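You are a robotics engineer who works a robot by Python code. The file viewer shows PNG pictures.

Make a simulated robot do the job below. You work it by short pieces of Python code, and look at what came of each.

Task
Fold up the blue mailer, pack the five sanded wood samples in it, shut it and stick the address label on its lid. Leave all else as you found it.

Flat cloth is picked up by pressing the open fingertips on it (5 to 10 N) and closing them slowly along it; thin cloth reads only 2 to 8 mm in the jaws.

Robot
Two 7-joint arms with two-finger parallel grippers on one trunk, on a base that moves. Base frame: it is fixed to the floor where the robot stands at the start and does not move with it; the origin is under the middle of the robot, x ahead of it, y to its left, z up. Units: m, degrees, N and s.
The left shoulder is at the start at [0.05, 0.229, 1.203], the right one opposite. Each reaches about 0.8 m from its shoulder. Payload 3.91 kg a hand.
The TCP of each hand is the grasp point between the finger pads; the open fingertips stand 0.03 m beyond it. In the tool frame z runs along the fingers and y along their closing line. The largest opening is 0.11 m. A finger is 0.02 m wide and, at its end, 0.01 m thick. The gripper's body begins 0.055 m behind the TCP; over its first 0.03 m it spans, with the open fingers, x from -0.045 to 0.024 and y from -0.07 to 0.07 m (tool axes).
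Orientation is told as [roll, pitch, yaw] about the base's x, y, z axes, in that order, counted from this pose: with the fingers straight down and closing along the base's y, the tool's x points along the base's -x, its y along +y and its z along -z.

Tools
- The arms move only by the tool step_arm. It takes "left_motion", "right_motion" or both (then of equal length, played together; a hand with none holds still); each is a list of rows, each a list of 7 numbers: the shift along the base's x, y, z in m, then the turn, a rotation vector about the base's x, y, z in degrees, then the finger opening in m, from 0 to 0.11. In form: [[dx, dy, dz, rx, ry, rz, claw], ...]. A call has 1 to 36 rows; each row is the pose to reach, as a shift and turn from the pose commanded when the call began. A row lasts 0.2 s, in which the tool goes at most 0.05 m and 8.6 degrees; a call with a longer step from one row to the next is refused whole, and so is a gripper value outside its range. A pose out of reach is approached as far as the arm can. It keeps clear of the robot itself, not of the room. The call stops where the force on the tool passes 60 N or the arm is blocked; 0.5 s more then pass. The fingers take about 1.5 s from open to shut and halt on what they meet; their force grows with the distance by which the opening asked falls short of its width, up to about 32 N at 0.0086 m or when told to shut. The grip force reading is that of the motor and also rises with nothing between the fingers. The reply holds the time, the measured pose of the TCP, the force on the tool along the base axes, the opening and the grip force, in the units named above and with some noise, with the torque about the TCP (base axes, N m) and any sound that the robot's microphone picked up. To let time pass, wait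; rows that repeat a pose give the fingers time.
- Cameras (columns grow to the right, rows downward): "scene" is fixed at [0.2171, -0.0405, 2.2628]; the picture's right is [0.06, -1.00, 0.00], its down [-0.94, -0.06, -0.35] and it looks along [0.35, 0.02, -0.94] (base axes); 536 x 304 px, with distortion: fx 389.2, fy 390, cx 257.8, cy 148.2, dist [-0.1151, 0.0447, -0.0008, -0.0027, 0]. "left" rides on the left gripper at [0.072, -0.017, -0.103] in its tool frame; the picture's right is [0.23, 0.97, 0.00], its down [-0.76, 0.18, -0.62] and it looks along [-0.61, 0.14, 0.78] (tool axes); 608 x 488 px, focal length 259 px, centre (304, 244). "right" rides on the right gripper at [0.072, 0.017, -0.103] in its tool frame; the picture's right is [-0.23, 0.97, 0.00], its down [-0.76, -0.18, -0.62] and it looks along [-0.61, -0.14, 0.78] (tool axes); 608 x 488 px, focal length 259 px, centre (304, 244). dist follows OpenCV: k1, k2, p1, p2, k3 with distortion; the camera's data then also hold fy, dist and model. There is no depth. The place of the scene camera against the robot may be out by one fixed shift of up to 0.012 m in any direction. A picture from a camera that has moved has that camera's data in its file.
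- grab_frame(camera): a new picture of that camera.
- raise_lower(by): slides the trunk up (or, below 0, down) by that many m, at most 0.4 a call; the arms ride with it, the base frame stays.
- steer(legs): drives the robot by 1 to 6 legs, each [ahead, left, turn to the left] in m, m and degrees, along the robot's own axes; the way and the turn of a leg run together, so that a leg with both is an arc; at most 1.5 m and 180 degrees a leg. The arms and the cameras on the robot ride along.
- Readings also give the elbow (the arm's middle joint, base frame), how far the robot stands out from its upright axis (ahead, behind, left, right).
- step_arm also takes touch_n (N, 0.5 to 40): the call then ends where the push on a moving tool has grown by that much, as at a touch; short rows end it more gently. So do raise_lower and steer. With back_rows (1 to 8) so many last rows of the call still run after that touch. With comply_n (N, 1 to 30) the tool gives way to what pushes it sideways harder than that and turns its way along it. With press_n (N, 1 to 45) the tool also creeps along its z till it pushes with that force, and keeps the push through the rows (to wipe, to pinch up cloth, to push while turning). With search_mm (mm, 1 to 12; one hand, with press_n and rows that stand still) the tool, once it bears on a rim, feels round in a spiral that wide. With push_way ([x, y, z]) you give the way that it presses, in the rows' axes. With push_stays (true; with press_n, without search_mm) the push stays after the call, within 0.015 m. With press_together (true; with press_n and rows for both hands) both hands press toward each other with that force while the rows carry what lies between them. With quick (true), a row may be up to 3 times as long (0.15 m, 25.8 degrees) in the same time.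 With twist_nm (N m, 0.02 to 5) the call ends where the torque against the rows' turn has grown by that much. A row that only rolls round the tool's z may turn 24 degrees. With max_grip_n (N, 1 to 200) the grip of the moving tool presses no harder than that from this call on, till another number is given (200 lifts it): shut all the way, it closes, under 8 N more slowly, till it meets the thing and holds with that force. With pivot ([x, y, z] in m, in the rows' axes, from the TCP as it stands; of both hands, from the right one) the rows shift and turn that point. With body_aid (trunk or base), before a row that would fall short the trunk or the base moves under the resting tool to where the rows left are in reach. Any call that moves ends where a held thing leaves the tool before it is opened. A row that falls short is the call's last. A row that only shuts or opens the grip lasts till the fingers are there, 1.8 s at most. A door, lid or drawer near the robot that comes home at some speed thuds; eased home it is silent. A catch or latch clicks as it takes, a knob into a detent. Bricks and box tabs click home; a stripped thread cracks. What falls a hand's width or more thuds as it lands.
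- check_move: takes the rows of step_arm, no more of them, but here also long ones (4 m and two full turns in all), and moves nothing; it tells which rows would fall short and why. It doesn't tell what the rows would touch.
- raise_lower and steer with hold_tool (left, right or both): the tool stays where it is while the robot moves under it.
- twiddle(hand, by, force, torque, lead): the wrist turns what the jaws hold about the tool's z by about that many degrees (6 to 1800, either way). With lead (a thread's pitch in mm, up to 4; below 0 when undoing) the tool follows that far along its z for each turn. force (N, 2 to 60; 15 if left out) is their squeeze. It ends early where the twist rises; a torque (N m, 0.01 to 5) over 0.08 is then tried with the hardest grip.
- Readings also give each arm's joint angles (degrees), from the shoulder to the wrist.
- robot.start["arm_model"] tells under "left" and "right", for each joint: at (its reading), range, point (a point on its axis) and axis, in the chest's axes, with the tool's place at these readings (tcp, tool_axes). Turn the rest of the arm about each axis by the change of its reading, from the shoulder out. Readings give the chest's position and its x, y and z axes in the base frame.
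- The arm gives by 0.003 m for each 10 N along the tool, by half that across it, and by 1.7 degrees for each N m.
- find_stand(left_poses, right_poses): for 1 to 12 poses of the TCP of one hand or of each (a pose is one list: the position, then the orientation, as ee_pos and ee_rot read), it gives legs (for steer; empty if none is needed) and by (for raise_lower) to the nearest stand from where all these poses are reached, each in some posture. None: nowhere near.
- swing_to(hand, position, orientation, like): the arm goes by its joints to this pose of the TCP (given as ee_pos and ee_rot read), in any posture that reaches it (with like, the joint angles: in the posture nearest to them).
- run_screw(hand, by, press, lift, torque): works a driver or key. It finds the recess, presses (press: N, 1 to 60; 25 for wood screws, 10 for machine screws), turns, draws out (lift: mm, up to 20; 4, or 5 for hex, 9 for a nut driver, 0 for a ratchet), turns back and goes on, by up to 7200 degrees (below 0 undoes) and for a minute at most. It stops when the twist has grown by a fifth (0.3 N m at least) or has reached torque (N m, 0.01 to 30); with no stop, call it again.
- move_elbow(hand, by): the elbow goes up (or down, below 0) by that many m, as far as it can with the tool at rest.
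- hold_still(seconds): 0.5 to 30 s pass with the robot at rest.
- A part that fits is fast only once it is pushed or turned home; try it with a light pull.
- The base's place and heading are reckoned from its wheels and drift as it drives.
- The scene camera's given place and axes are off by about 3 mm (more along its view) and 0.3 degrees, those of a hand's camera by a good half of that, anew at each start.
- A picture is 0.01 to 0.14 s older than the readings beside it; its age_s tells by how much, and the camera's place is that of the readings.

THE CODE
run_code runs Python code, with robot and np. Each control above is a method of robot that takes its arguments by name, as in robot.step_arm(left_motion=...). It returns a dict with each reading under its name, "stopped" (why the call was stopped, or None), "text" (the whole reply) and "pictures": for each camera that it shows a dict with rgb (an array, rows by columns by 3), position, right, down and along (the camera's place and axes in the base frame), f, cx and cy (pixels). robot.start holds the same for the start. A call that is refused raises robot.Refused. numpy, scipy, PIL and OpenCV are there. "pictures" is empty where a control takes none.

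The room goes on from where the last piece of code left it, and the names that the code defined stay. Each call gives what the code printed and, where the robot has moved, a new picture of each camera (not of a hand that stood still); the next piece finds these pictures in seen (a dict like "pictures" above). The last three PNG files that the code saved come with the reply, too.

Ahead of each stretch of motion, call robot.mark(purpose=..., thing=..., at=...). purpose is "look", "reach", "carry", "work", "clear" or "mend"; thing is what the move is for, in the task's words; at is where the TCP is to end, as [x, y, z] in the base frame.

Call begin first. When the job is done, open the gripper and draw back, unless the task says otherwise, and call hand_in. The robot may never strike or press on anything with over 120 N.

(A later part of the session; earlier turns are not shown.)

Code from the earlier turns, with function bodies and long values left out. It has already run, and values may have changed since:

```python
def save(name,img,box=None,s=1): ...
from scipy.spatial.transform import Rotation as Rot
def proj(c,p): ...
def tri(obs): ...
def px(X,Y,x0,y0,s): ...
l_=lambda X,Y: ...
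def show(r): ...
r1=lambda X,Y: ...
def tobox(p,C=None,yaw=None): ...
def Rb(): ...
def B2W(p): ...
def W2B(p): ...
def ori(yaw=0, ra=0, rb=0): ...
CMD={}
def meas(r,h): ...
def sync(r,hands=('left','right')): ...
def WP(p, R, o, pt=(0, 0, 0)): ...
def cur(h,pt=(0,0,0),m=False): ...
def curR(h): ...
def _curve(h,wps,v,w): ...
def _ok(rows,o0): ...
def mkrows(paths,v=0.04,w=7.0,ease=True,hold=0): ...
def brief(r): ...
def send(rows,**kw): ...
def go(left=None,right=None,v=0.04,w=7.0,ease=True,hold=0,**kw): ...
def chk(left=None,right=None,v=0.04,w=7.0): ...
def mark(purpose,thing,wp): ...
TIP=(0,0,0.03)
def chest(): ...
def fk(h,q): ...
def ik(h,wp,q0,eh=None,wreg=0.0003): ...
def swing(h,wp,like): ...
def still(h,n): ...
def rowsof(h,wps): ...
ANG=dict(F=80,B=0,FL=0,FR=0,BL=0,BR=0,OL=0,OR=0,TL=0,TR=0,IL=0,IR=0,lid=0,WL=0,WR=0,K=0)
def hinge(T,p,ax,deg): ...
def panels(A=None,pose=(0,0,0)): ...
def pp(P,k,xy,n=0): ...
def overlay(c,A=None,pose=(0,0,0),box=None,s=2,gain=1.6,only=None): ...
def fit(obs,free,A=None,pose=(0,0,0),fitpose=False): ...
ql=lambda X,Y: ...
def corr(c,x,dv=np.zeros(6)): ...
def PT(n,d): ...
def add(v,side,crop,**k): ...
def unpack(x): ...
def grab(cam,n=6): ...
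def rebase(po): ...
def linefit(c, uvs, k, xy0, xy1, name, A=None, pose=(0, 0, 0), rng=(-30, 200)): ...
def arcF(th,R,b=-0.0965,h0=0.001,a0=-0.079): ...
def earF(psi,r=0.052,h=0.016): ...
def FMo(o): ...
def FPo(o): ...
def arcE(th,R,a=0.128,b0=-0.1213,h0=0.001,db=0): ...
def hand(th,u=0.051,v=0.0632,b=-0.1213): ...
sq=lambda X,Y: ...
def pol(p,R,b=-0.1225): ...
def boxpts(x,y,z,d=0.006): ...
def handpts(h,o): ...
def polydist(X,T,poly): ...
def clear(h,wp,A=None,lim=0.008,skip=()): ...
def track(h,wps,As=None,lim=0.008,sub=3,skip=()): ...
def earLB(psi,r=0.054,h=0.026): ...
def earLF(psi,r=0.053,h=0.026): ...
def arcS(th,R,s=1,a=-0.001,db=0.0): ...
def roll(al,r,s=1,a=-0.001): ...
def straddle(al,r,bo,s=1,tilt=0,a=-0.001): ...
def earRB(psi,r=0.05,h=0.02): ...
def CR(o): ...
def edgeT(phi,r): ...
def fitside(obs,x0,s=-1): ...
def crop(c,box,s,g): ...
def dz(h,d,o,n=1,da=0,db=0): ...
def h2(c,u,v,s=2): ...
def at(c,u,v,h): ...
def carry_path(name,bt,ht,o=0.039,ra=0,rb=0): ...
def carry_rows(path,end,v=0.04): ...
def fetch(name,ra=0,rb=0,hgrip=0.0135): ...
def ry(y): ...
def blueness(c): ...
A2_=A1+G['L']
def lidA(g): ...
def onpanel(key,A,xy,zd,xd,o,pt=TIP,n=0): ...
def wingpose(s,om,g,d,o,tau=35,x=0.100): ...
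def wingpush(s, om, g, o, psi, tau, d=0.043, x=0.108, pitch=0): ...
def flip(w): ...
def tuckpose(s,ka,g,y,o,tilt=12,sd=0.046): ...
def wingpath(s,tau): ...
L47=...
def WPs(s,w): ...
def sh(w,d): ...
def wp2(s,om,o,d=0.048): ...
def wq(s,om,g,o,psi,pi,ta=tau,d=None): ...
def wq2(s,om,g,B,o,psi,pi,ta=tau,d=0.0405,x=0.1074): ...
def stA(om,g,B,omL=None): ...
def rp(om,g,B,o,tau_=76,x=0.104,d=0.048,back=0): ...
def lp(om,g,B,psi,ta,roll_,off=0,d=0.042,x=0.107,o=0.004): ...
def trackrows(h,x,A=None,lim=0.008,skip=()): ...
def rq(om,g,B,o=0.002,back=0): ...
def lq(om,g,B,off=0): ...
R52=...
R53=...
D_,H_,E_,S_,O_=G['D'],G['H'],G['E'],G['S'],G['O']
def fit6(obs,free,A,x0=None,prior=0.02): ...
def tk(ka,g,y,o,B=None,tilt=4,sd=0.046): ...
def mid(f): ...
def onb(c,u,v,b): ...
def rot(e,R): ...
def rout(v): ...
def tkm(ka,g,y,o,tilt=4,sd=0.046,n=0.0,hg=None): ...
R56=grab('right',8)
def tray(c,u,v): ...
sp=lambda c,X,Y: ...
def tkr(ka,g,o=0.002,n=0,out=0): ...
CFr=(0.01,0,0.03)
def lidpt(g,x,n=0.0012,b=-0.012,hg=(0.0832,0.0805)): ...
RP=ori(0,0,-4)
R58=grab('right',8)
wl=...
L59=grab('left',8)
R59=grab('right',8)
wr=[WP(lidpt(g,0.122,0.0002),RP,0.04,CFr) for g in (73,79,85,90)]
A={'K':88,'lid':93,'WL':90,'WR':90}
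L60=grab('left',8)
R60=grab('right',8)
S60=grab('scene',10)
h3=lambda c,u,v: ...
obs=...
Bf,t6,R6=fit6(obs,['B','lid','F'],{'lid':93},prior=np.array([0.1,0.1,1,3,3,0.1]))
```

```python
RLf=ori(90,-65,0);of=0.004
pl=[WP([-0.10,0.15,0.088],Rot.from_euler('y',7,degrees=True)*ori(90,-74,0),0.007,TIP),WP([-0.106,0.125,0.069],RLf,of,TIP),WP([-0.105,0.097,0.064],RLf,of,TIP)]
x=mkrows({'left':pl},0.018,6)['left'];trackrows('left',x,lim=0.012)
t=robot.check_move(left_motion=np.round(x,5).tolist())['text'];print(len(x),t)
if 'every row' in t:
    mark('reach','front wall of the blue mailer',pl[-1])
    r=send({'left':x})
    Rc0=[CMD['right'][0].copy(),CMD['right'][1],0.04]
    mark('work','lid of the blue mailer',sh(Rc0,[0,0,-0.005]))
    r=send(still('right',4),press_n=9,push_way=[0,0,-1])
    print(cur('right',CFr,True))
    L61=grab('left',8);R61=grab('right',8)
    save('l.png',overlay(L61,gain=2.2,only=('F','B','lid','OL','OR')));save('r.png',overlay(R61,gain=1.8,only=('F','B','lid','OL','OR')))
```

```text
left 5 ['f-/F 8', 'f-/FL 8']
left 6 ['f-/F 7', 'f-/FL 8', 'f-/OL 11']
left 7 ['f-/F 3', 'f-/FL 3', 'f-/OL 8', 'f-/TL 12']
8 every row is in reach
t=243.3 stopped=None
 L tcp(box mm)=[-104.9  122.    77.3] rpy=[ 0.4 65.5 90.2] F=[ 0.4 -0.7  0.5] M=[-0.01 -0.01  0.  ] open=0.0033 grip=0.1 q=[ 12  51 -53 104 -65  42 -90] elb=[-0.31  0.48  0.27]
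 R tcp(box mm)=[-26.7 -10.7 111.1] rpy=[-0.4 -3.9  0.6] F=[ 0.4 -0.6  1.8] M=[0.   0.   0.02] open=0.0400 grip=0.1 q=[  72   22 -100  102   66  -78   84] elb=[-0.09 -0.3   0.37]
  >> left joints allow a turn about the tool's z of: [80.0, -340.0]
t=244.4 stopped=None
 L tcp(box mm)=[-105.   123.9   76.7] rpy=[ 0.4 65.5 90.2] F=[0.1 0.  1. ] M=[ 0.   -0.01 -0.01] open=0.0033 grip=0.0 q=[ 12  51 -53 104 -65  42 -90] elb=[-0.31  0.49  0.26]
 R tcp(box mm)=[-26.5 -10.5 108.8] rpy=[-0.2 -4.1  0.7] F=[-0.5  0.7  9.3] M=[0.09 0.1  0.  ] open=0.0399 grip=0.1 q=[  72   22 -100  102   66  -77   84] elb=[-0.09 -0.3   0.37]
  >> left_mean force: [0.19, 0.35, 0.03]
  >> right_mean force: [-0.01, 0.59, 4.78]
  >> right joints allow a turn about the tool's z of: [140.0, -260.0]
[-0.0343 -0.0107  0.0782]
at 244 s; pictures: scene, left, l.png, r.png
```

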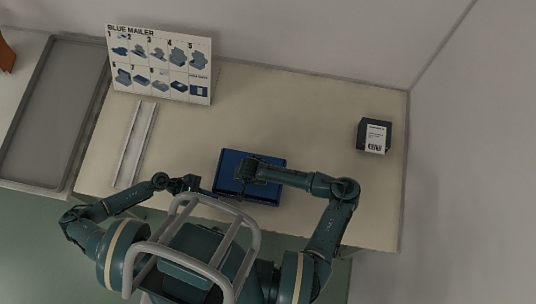

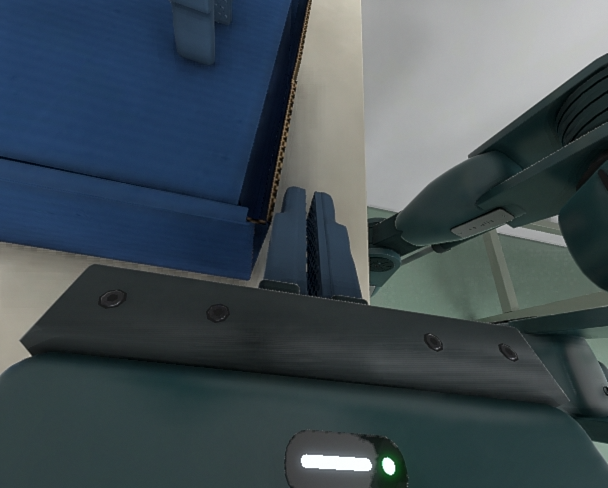

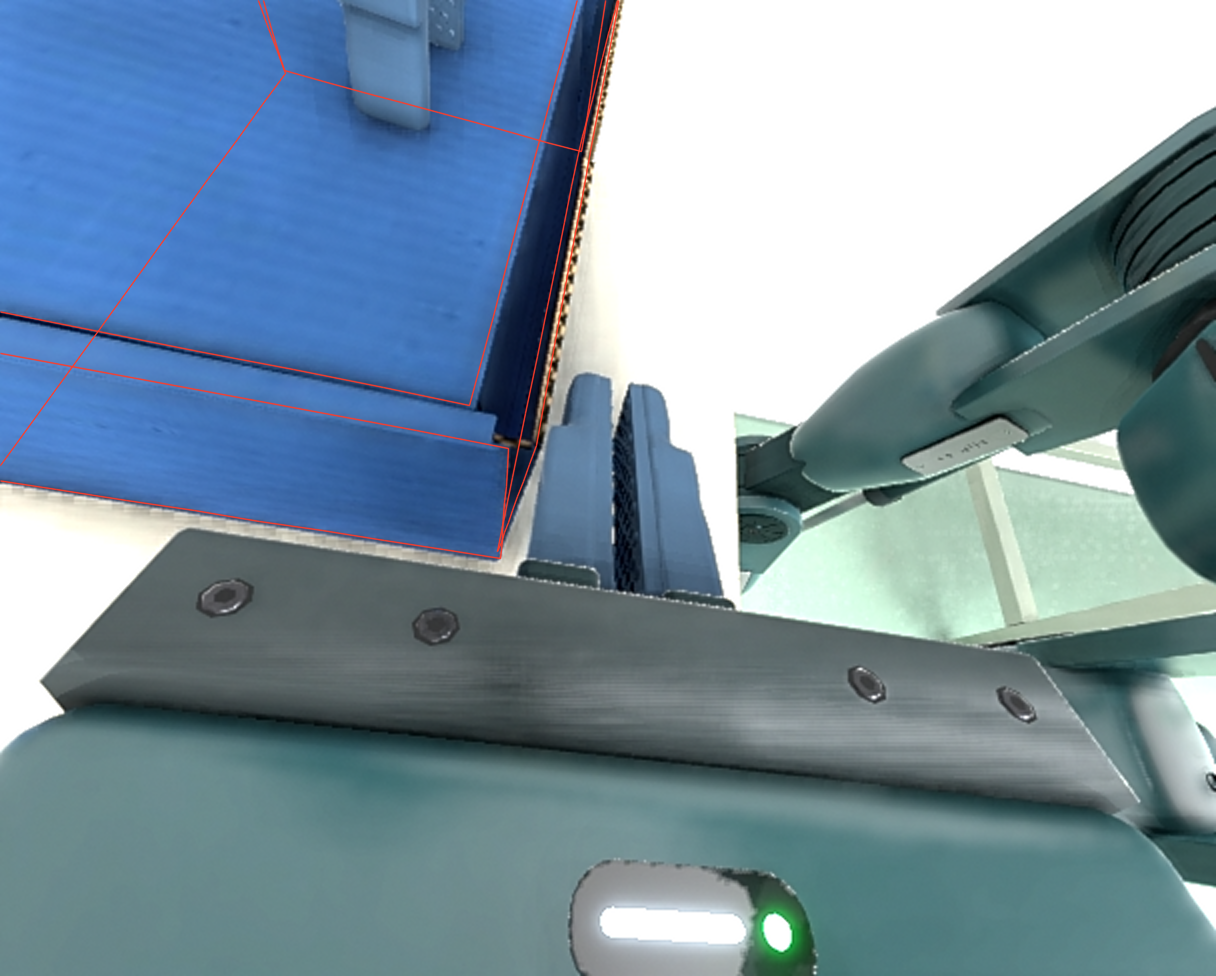

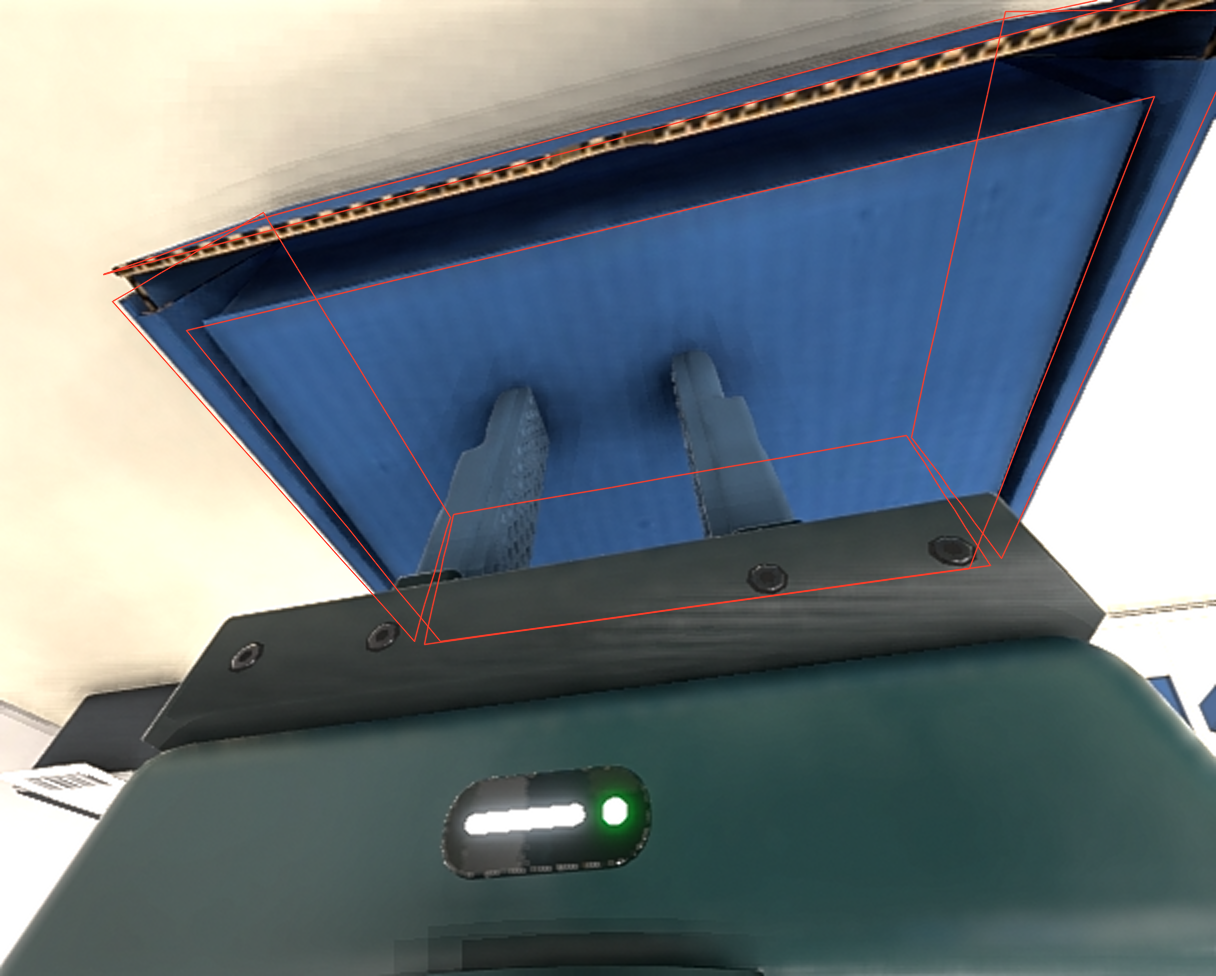

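```python
rows={'left':dz('left',0,of,5,da=0.012),'right':dz('right',0,0.04,5,da=-0.0065)}
mark('work','front wall of the blue mailer',sh(CMD['left'],[0.012,0,0]))
r=send(rows)
L62=grab('left',8);R62=grab('right',8)
A={'F':90,'B':90,'lid':91.3}
save('l.png',overlay(L62,A,gain=2.2,only=('F','B','lid','OL','OR')));save('r.png',overlay(R62,A,gain=1.8,only=('F','B','lid','OL','OR')))
```

```text
t=245.7 stopped=None
 L tcp(box mm)=[-96.2 124.4  75.5] rpy=[ 0.5 65.5 90.2] F=[-2.9 -0.9  1. ] M=[ 0.03 -0.05  0.02] open=0.0032 grip=0.0 q=[ 14  50 -52 102 -65  44 -90] elb=[-0.31  0.48  0.26]
 R tcp(box mm)=[-31.3 -10.7 109.2] rpy=[-0.2 -4.5  0.6] F=[ 3.9 -0.2  7.8] M=[ 0.05 -0.05 -0.07] open=0.0395 grip=0.2 q=[  72   22 -101  103   65  -77   86] elb=[-0.09 -0.3   0.37]
  >> left joints allow a turn about the tool's z of: [80.0, -340.0]
  >> right joints allow a turn about the tool's z of: [130.0, -260.0]
at 246 s; pictures: scene, right, left, l.png, r.png
```

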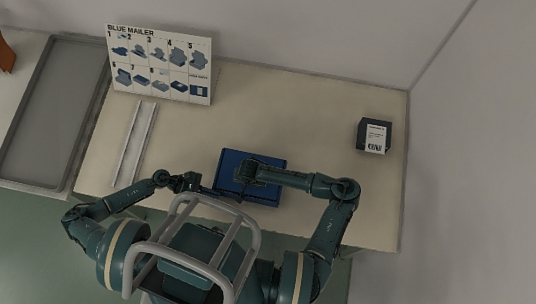

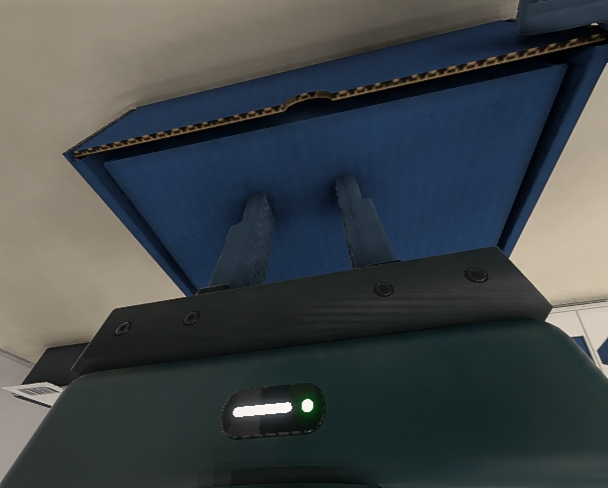

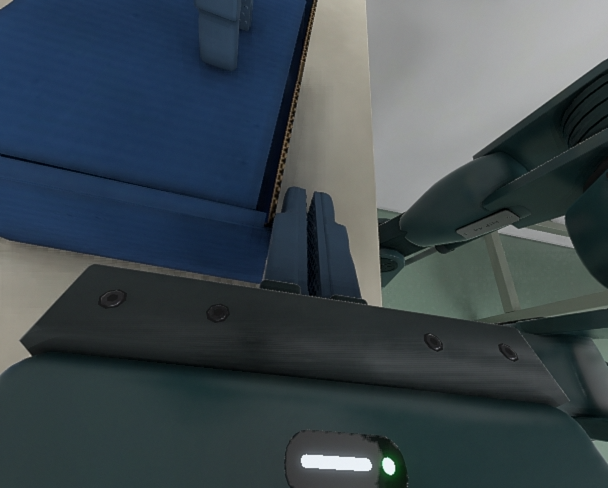

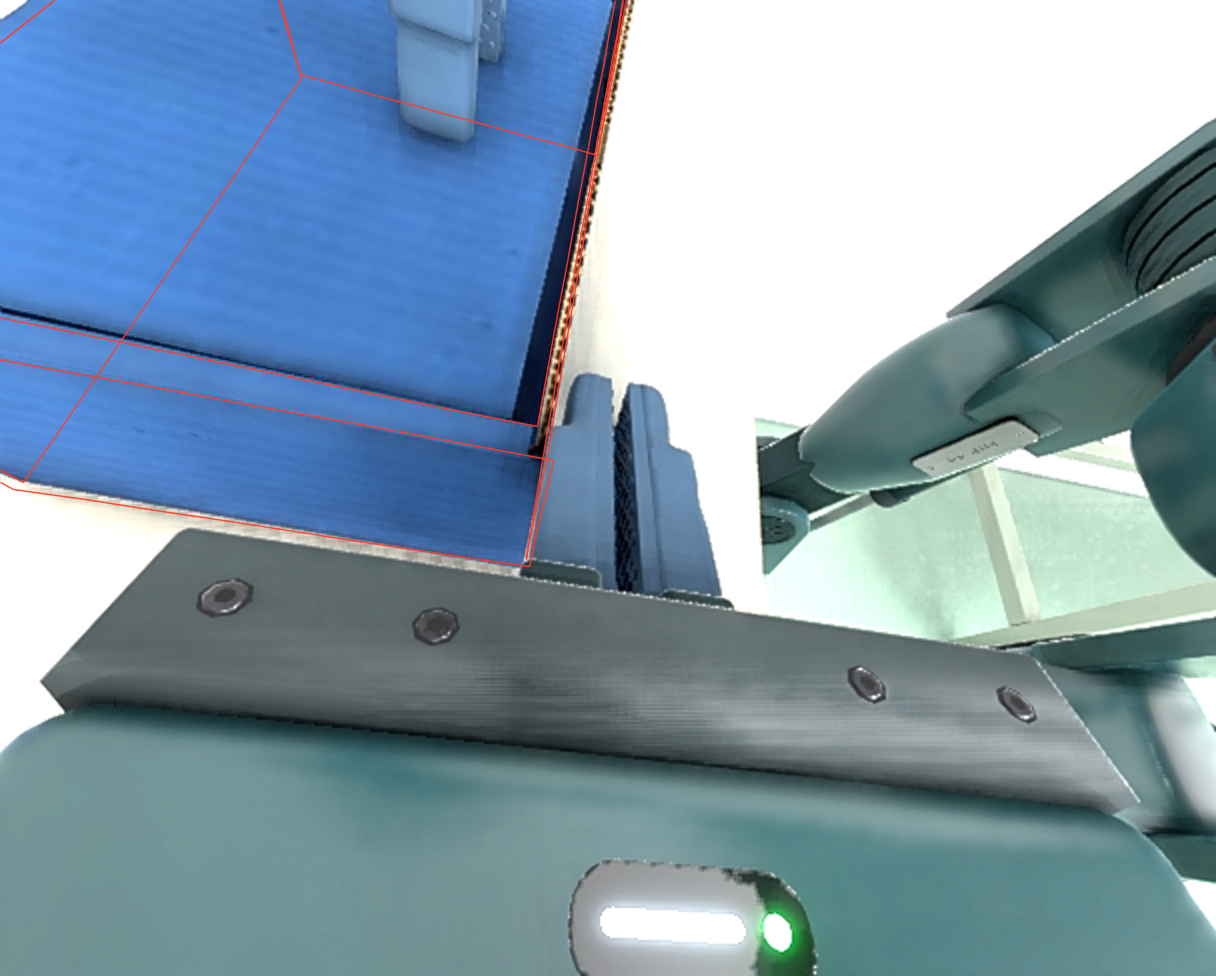

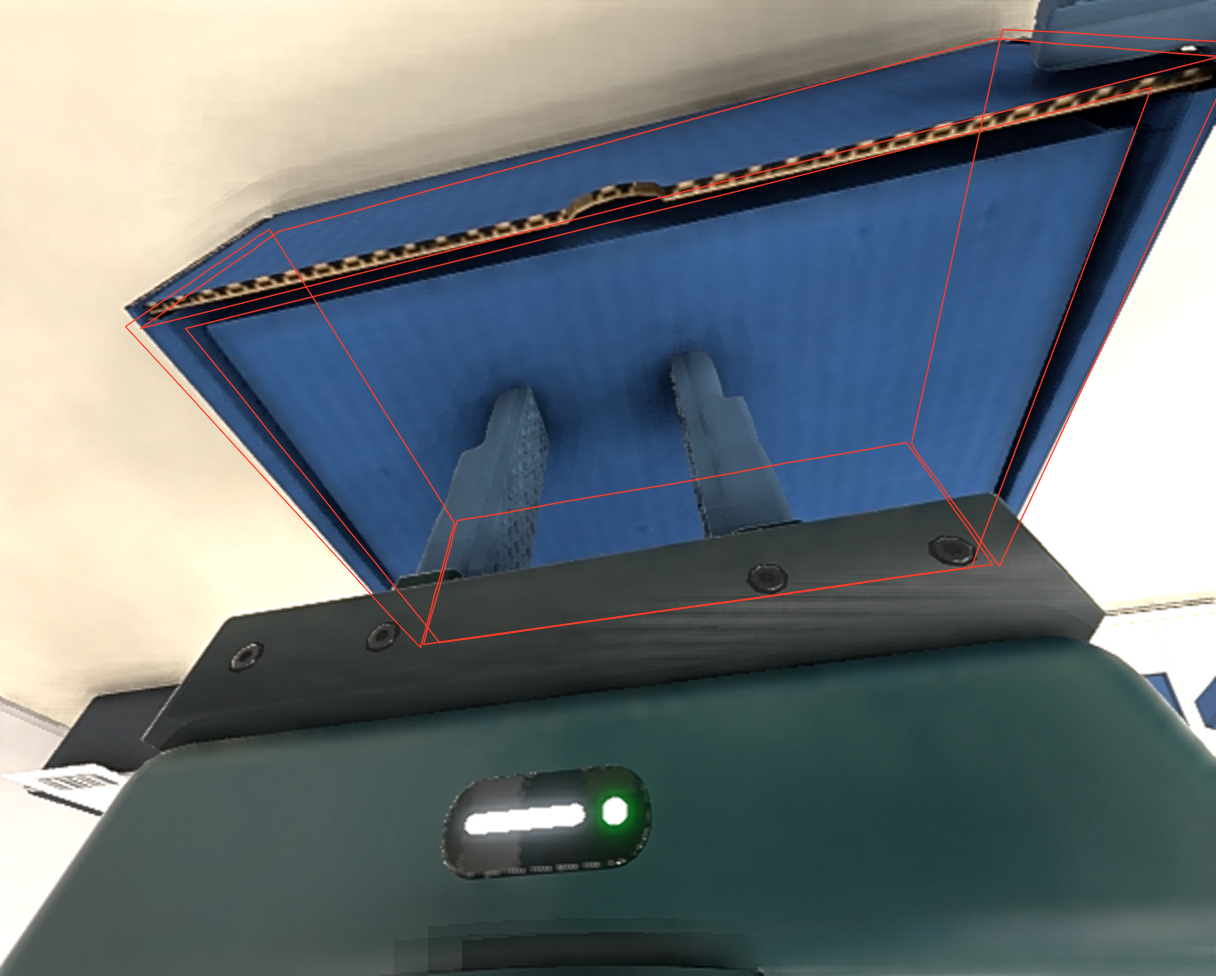

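```python
S63=grab('scene',8);R63=grab('right',8);L63=grab('left',8)
save('a.png',S63['rgb'],None,2)
save('b.png',np.hstack([R56['rgb'],R58['rgb']])*1.2,None,1.3)
save('c.png',np.hstack([R60['rgb'],R63['rgb']])*1.2,None,1.3)
```

```text
at 246 s; pictures: a.png, b.png, c.png
```

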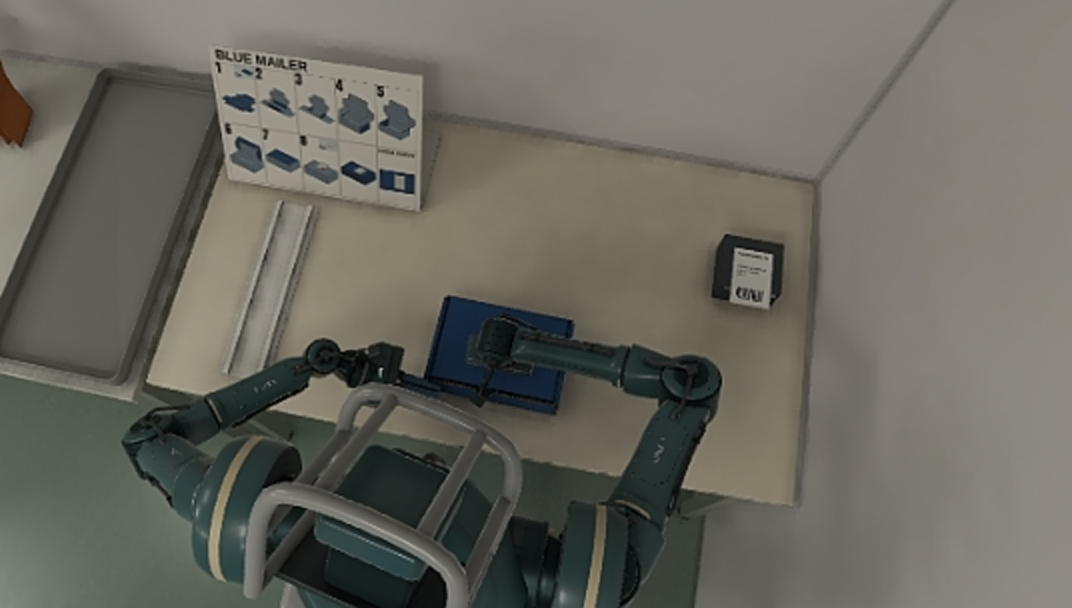

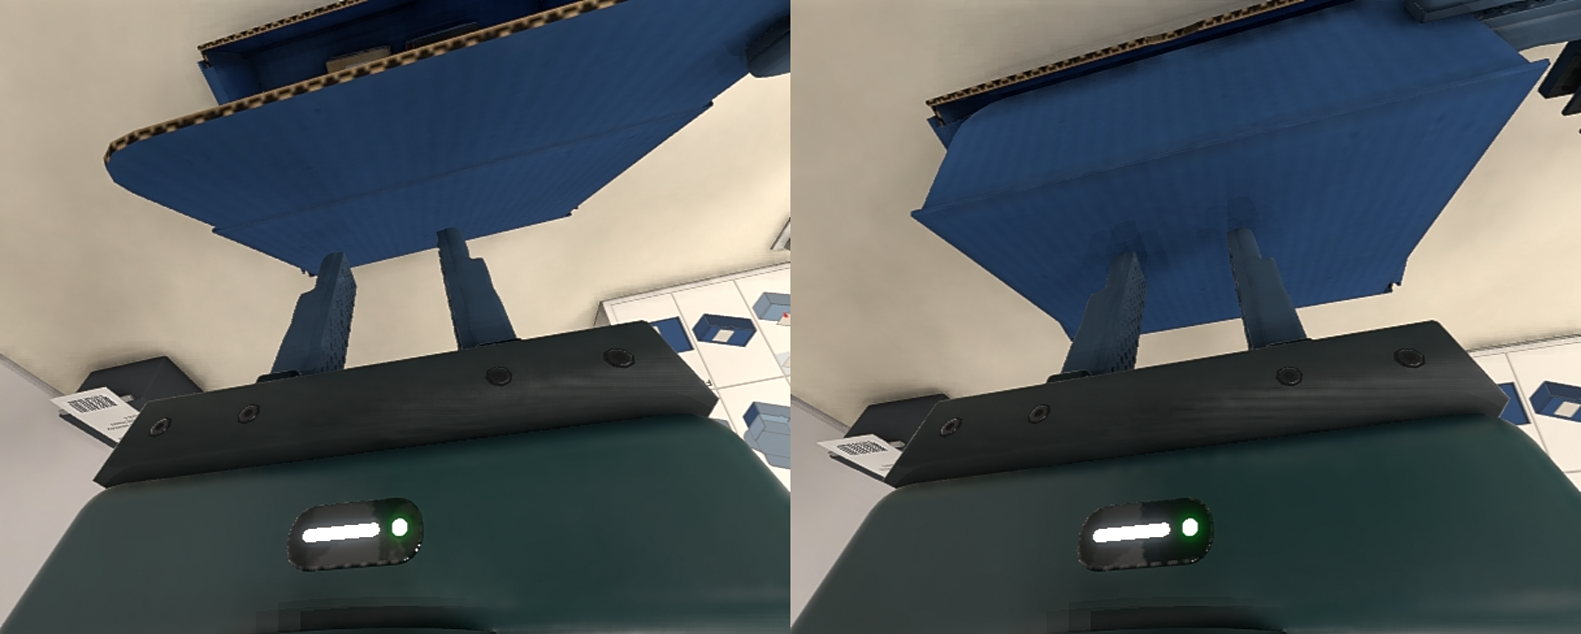

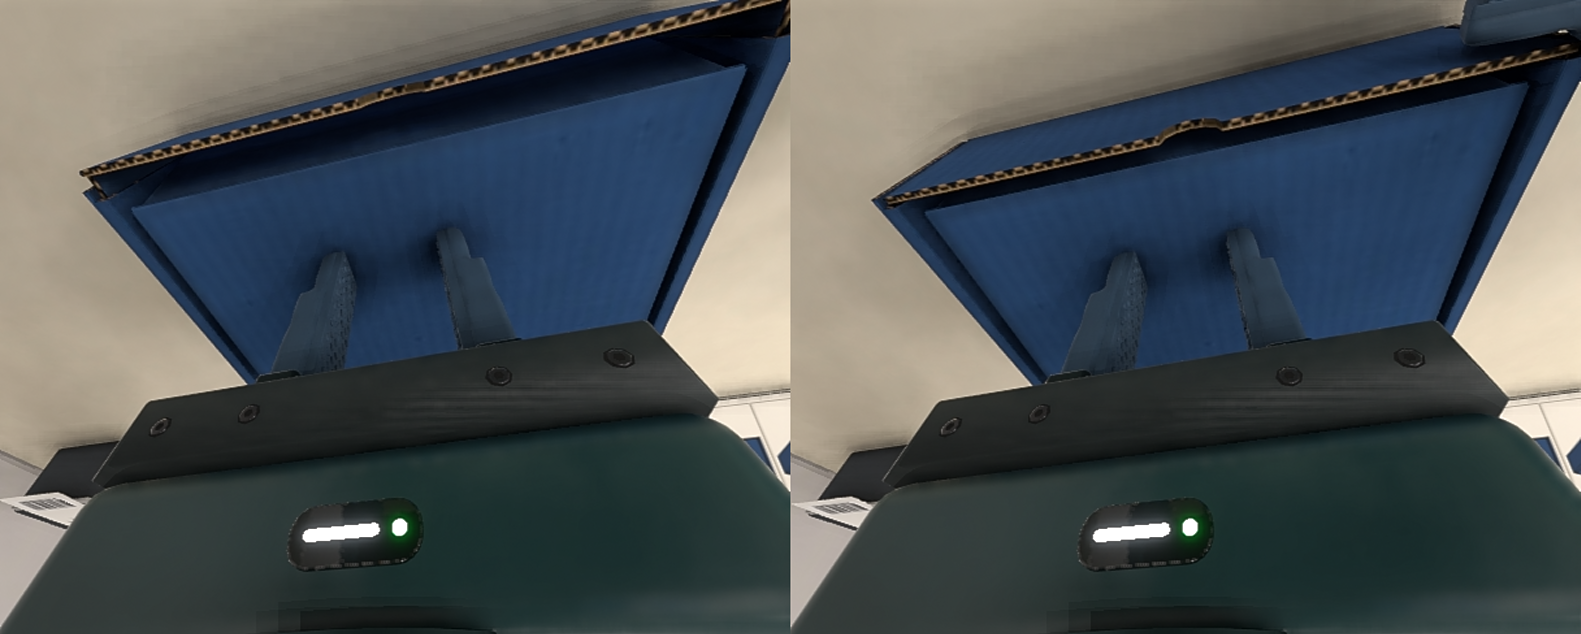

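```python
S64=grab('scene',24)
save('a.png',crop(S64,(345,105,405,165),14,1.2))
ims=[]
for n in ['R52','R53','R54','R55','R56','R57','R58','R59','R60']:
    c=globals()[n]
    uv=proj(c,B2W([0.22,-0.45,0.08]))[0];print(n,np.round(uv),np.round(W2B(c['position']),3))
# find other pictures which have the label in view
for n in sorted(k for k in globals() if k[0] in 'LR' and k[1:].rstrip('abc').isdigit()):
    c=globals()[n]
    if not isinstance(c,dict): continue
    P=B2W([0.22,-0.45,0.08]);z=(P-c['position'])@c['along'];uv=proj(c,P)[0]
    if z>0.05 and 0<uv[0]<608 and 0<uv[1]<488: print(n,np.round(uv),'d=%.2f'%np.linalg.norm(P-c['position']),np.round(W2B(c['position']),2))
```

```text
R52 [132. 276.] [-0.096 -0.08   0.259]
R53 [130. 233.] [-0.166 -0.082  0.129]
R54 [129. 234.] [-0.167 -0.082  0.129]
R55 [129. 236.] [-0.167 -0.083  0.128]
R56 [ 77. 322.] [-0.078 -0.022  0.343]
R57 [ 77. 322.] [-0.079 -0.022  0.344]
R58 [ 61. 355.] [-0.093  0.006  0.266]
R59 [ 60. 364.] [-0.096  0.004  0.258]
R60 [ 45. 397.] [-0.107  0.005  0.211]
L19 [ 68. 133.] d=0.66 [-0.05  0.15  0.1 ]
L20 [  1. 194.] d=0.81 [-0.21  0.24  0.13]
L22 [ 83. 135.] d=0.65 [-0.04  0.15  0.08]
L26 [ 16. 166.] d=0.68 [-0.07  0.13  0.27]
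L28 [144. 136.] d=0.83 [-0.07  0.32  0.16]
L29 [  6. 170.] d=0.68 [-0.07  0.13  0.27]
R0 [308. 355.] d=0.57 [-0.28 -0.41  0.35]
R1 [282. 315.] d=0.46 [-0.13 -0.33  0.35]
R15 [ 25. 381.] d=0.43 [ 0.01 -0.1   0.21]
R16 [ 65. 403.] d=0.45 [-0.06 -0.1   0.16]
R17 [ 43. 443.] d=0.45 [-0.06 -0.1   0.13]
R18 [ 39. 449.] d=0.45 [-0.06 -0.1   0.13]
R26 [ 36. 451.] d=0.45 [-0.05 -0.1   0.13]
R30 [ 34. 453.] d=0.44 [-0.05 -0.1   0.13]
R35 [ 43. 426.] d=0.46 [-0.06 -0.09  0.14]
R52 [132. 276.] d=0.52 [-0.1  -0.08  0.26]
R53 [130. 233.] d=0.54 [-0.17 -0.08  0.13]
R54 [129. 234.] d=0.54 [-0.17 -0.08  0.13]
R55 [129. 236.] d=0.54 [-0.17 -0.08  0.13]
R56 [ 77. 322.] d=0.58 [-0.08 -0.02  0.34]
R57 [ 77. 322.] d=0.58 [-0.08 -0.02  0.34]
R58 [ 61. 355.] d=0.58 [-0.09  0.01  0.27]
R59 [ 60. 364.] d=0.58 [-0.1   0.    0.26]
R60 [ 45. 397.] d=0.58 [-0.11  0.    0.21]
R61 [ 41. 400.] d=0.57 [-0.11  0.01  0.21]
R62 [ 47. 401.] d=0.58 [-0.11  0.01  0.21]
R63 [ 47. 401.] d=0.58 [-0.11  0.01  0.21]
at 246 s; pictures: a.png
```

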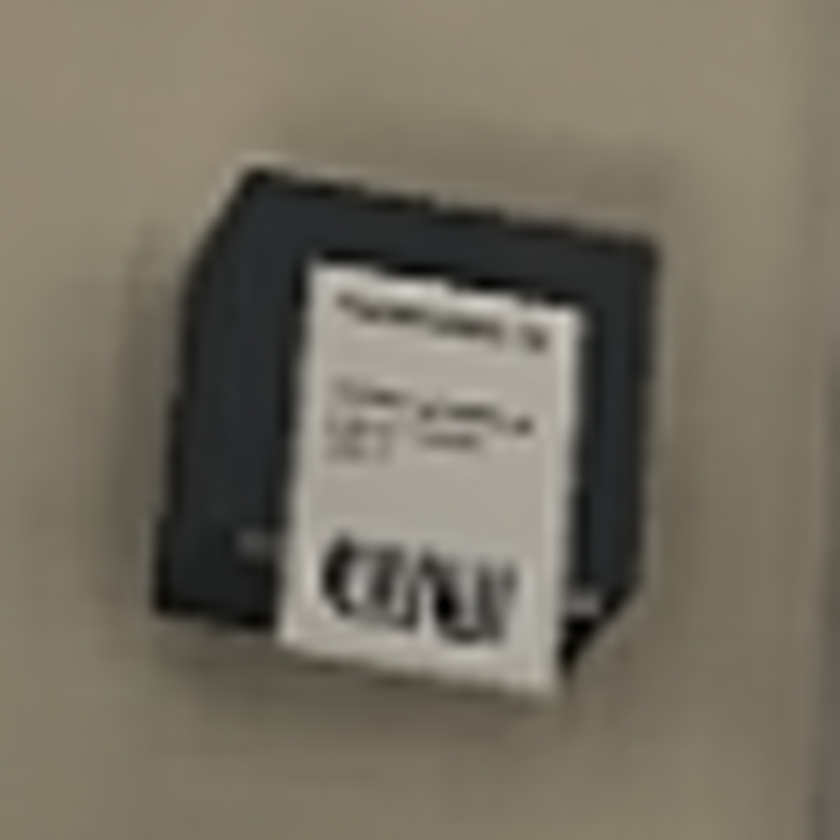

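```python
def zoomat(c,P,r=45,s=7,g=1.1):
    u,v=proj(c,B2W(P))[0];x0=int(max(0,min(608-2*r,u-r)));y0=int(max(0,min(488-2*r,v-r)))
    return crop(c,(x0,y0,x0+2*r,y0+2*r),s,g),(x0,y0)
P=[0.24,-0.44,0.06]
out=[];org={}
for n in ['R0','R1','R52','R53','R56','R58']:
    im,o=zoomat(globals()[n],P,50,6);out.append(im);org[n]=o
print(org)
save('a.png',np.hstack(out[:3]));save('b.png',np.hstack(out[3:]))
out=[]
for n in ['R15','R16','R35']:
    im,o=zoomat(globals()[n],P,50,6);out.append(im);org[n]=o
save('c.png',np.hstack(out));print(org)
```

```text
{'R0': (263, 300), 'R1': (241, 261), 'R52': (98, 217), 'R53': (90, 169), 'R56': (47, 266), 'R58': (34, 297)}
{'R0': (263, 300), 'R1': (241, 261), 'R52': (98, 217), 'R53': (90, 169), 'R56': (47, 266), 'R58': (34, 297), 'R15': (12, 319), 'R16': (44, 337), 'R35': (26, 358)}
at 246 s; pictures: a.png, b.png, c.png
```

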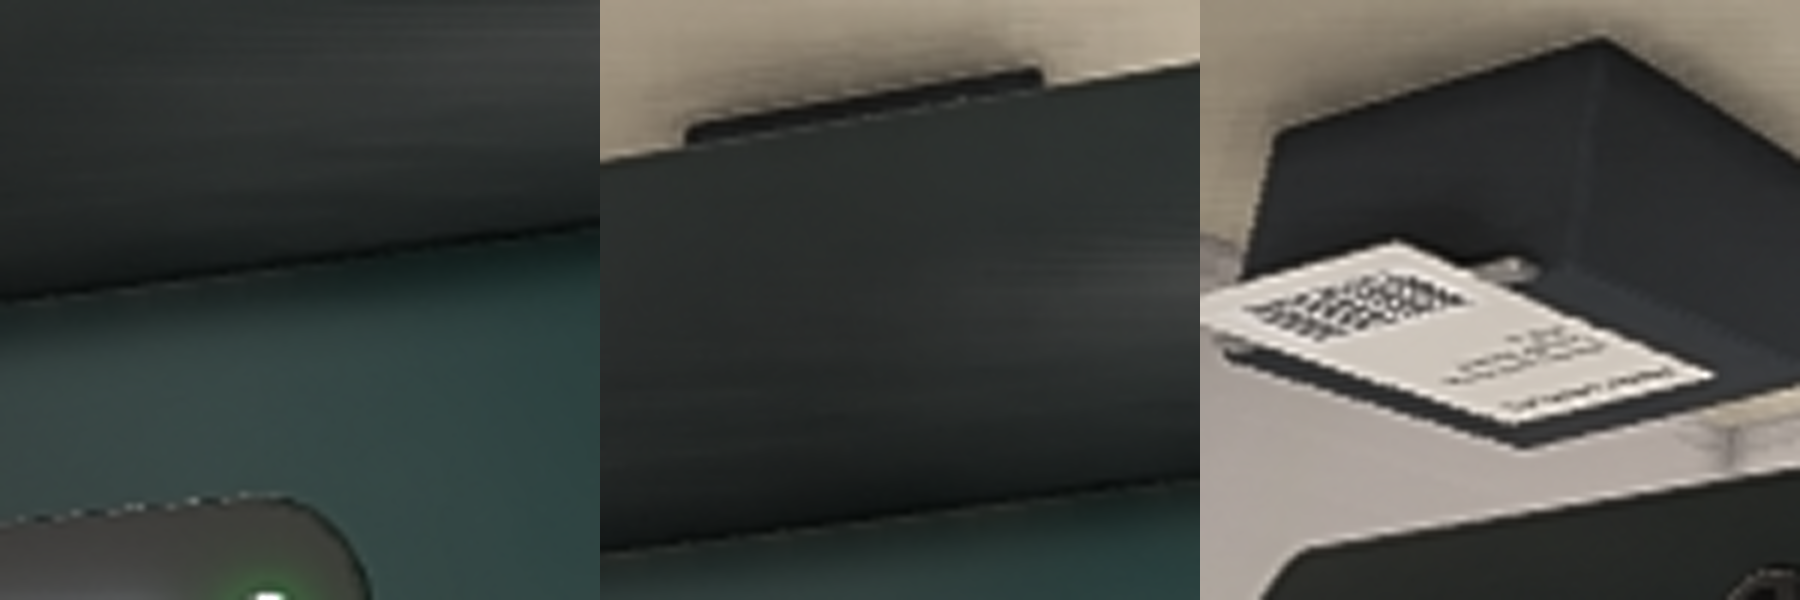

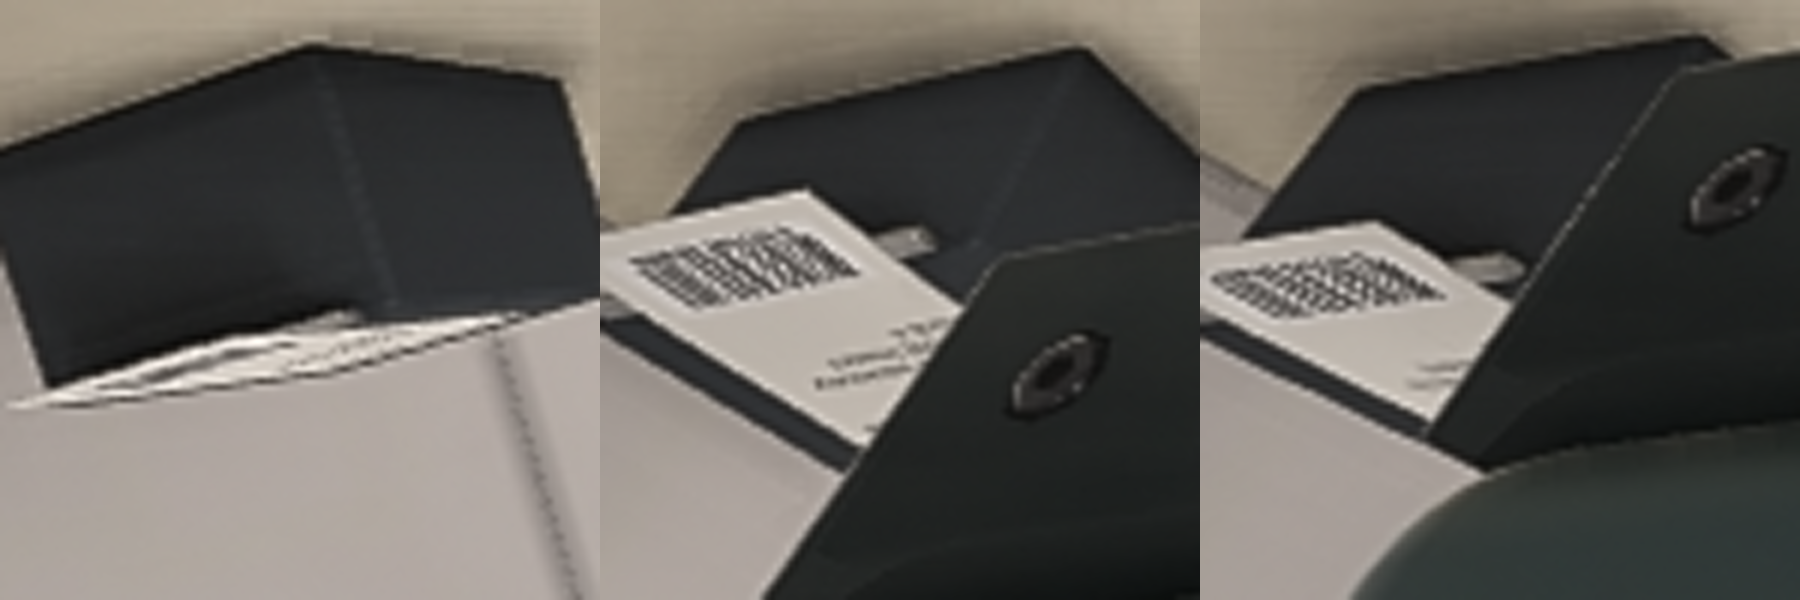

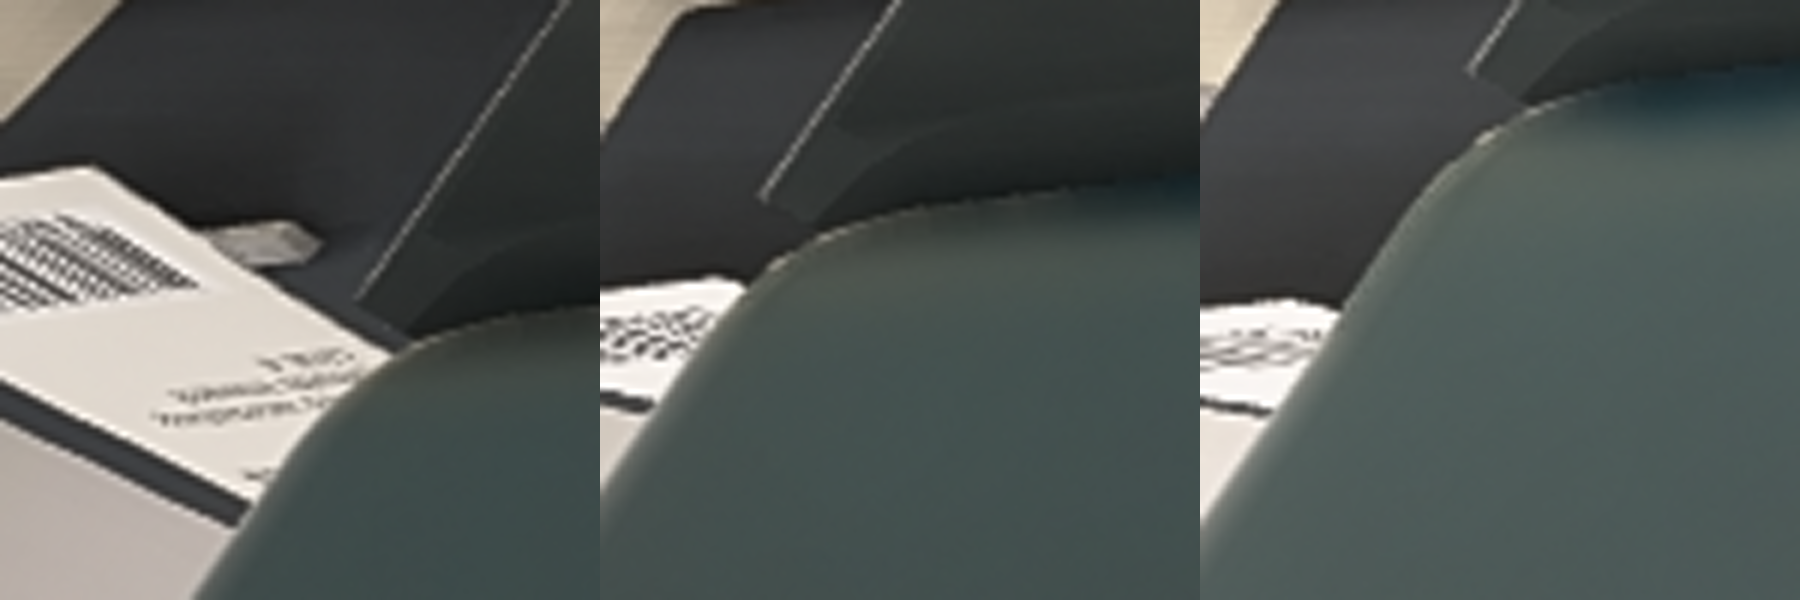

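```python
save('a.png',np.hstack([crop(R52,(85,215,205,305),8,1.2)]))
save('b.png',np.hstack([crop(R53,(80,165,200,255),8,1.2)]))
save('c.png',np.hstack([crop(R56,(30,265,150,355),8,1.2)]))
```

```text
at 246 s; pictures: a.png, b.png, c.png
```

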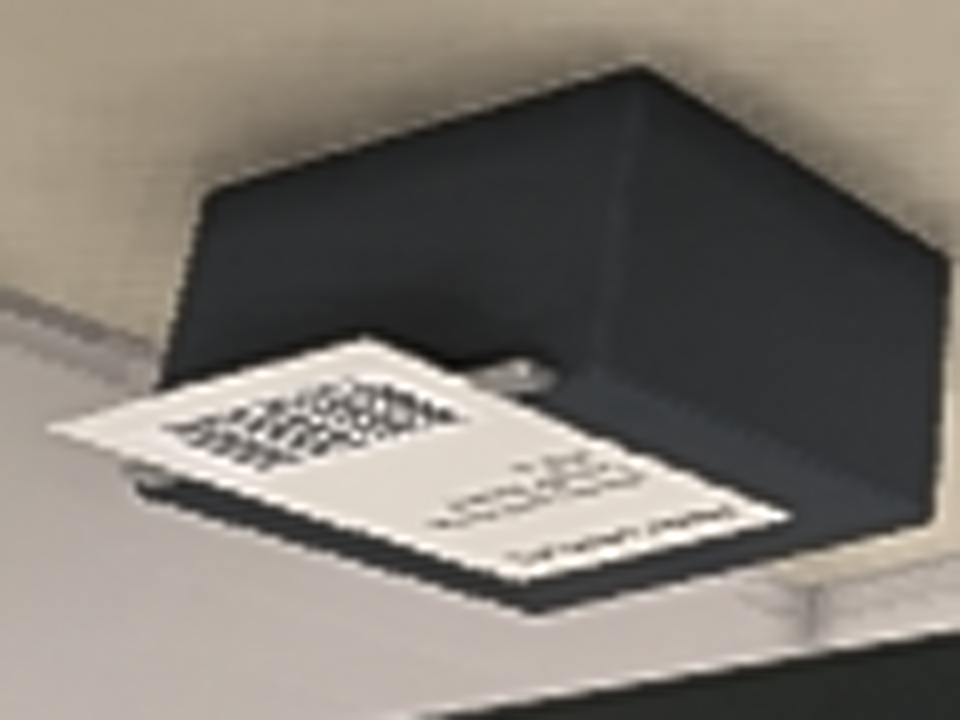

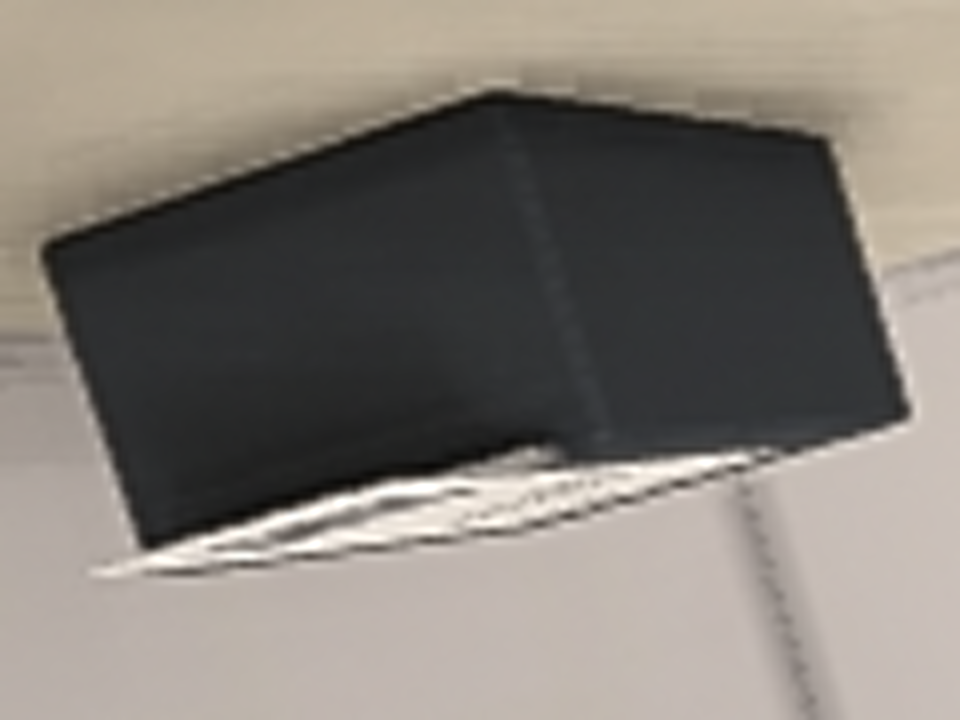

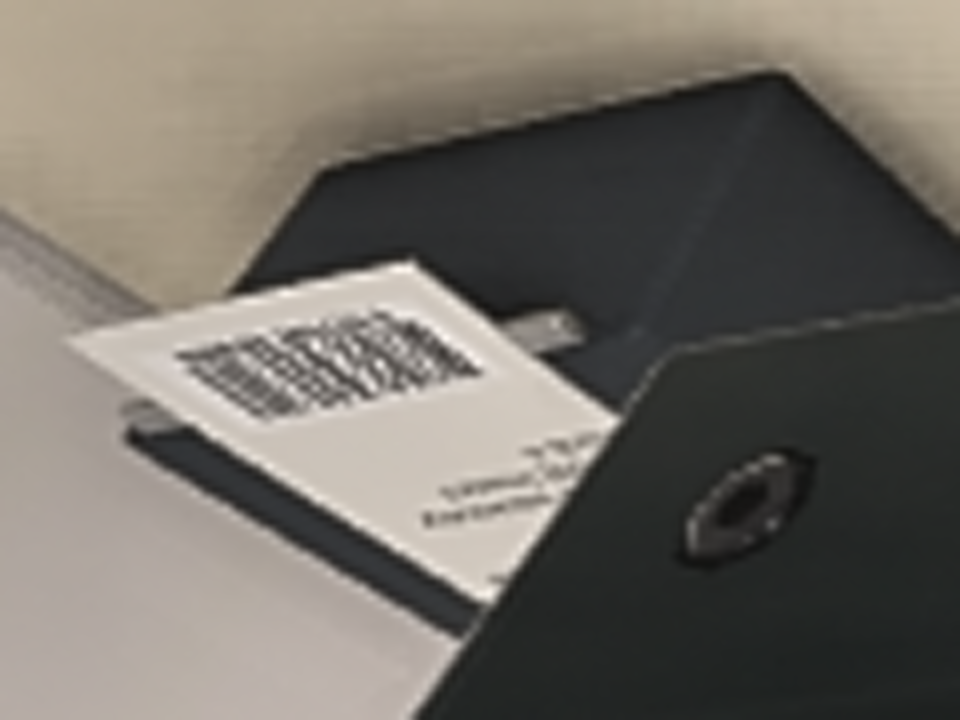

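```python
s_=lambda X,Y:(S64,)+px(X,Y,345,105,14)
r52=lambda X,Y:(R52,)+px(X,Y,85,215,8)
r53=lambda X,Y:(R53,)+px(X,Y,80,165,8)
r56=lambda X,Y:(R56,)+px(X,Y,30,265,8)
obs={'NL':[s_(277,648),r52(367,337),r56(411,260)],
'NR':[s_(557,697),r52(42,429),r56(62,341),r53(85,574)],
'FL':[s_(310,262),r52(795,517),r53(785,452)],
'FR':[s_(585,308),r52(518,583)],
'disp bottom NL':[s_(152,612),r52(640,64),r53(497,88),r56(778,69)],
'disp bottom NR':[r52(205,196),r53(42,246),r56(322,172),s_(565,680)],
'disp top NL':[r52(597,370),r53(605,440),r56(640,335)],
'disp top FL':[s_(245,168),r52(932,522),r53(912,415)],
'disp top FR':[s_(660,240),r52(535,616)],
'disp top NR':[r52(132,490),r56(120,438)],
'bar L':[r52(545,372),r56(575,322),s_(240,542)]}
LB={}
for k,o in obs.items():
    p,e=tri(o);LB[k]=W2B(p);print(k,np.round(LB[k]*1e3,1),e)
print(np.linalg.norm(LB['NL']-LB['NR']),np.linalg.norm(LB['NL']-LB['FL']),np.linalg.norm(LB['FL']-LB['FR']),np.linalg.norm(LB['NR']-LB['FR']))
c=L47
u=proj(c,B2W([0.3,0.3,0.1]));print(u)
save('a.png',c['rgb']*1.2,None,2)
```

```text
NL [ 176.4 -410.4   70.9] [0.0002, 0.0006, 0.0007]
NR [ 177.3 -486.5   72.4] [0.002, 0.0009, 0.0012, 0.0034]
FL [ 291.8 -408.    73.8] [0.0007, 0.0008, 0.0012]
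FR [ 293.1 -487.7   72.7] [0.0002, 0.0002]
disp bottom NL [ 209.4 -388.7   -0.7] [0.0008, 0.0004, 0.0021, 0.0016]
disp bottom NR [ 212.5 -509.3   -1.9] [0.0001, 0.0029, 0.0021, 0.0015]
disp top NL [ 207.3 -385.5   72.4] [0.0009, 0.0004, 0.0005]
disp top FL [ 317.9 -388.6   71. ] [0.0006, 0.0015, 0.0009]
disp top FR [ 319.4 -508.3   70.3] [0.0001, 0.0001]
disp top NR [ 203.8 -497.8   74.5] [0.0002, 0.0002]
bar L [ 204.8 -397.7   70.1] [0.0009, 0.0017, 0.0009]
0.07618181542674252 0.11551533038362718 0.07968215311321157 0.11577903340172432
[[ -8.2816 288.8834]]
at 246 s; pictures: a.png
```

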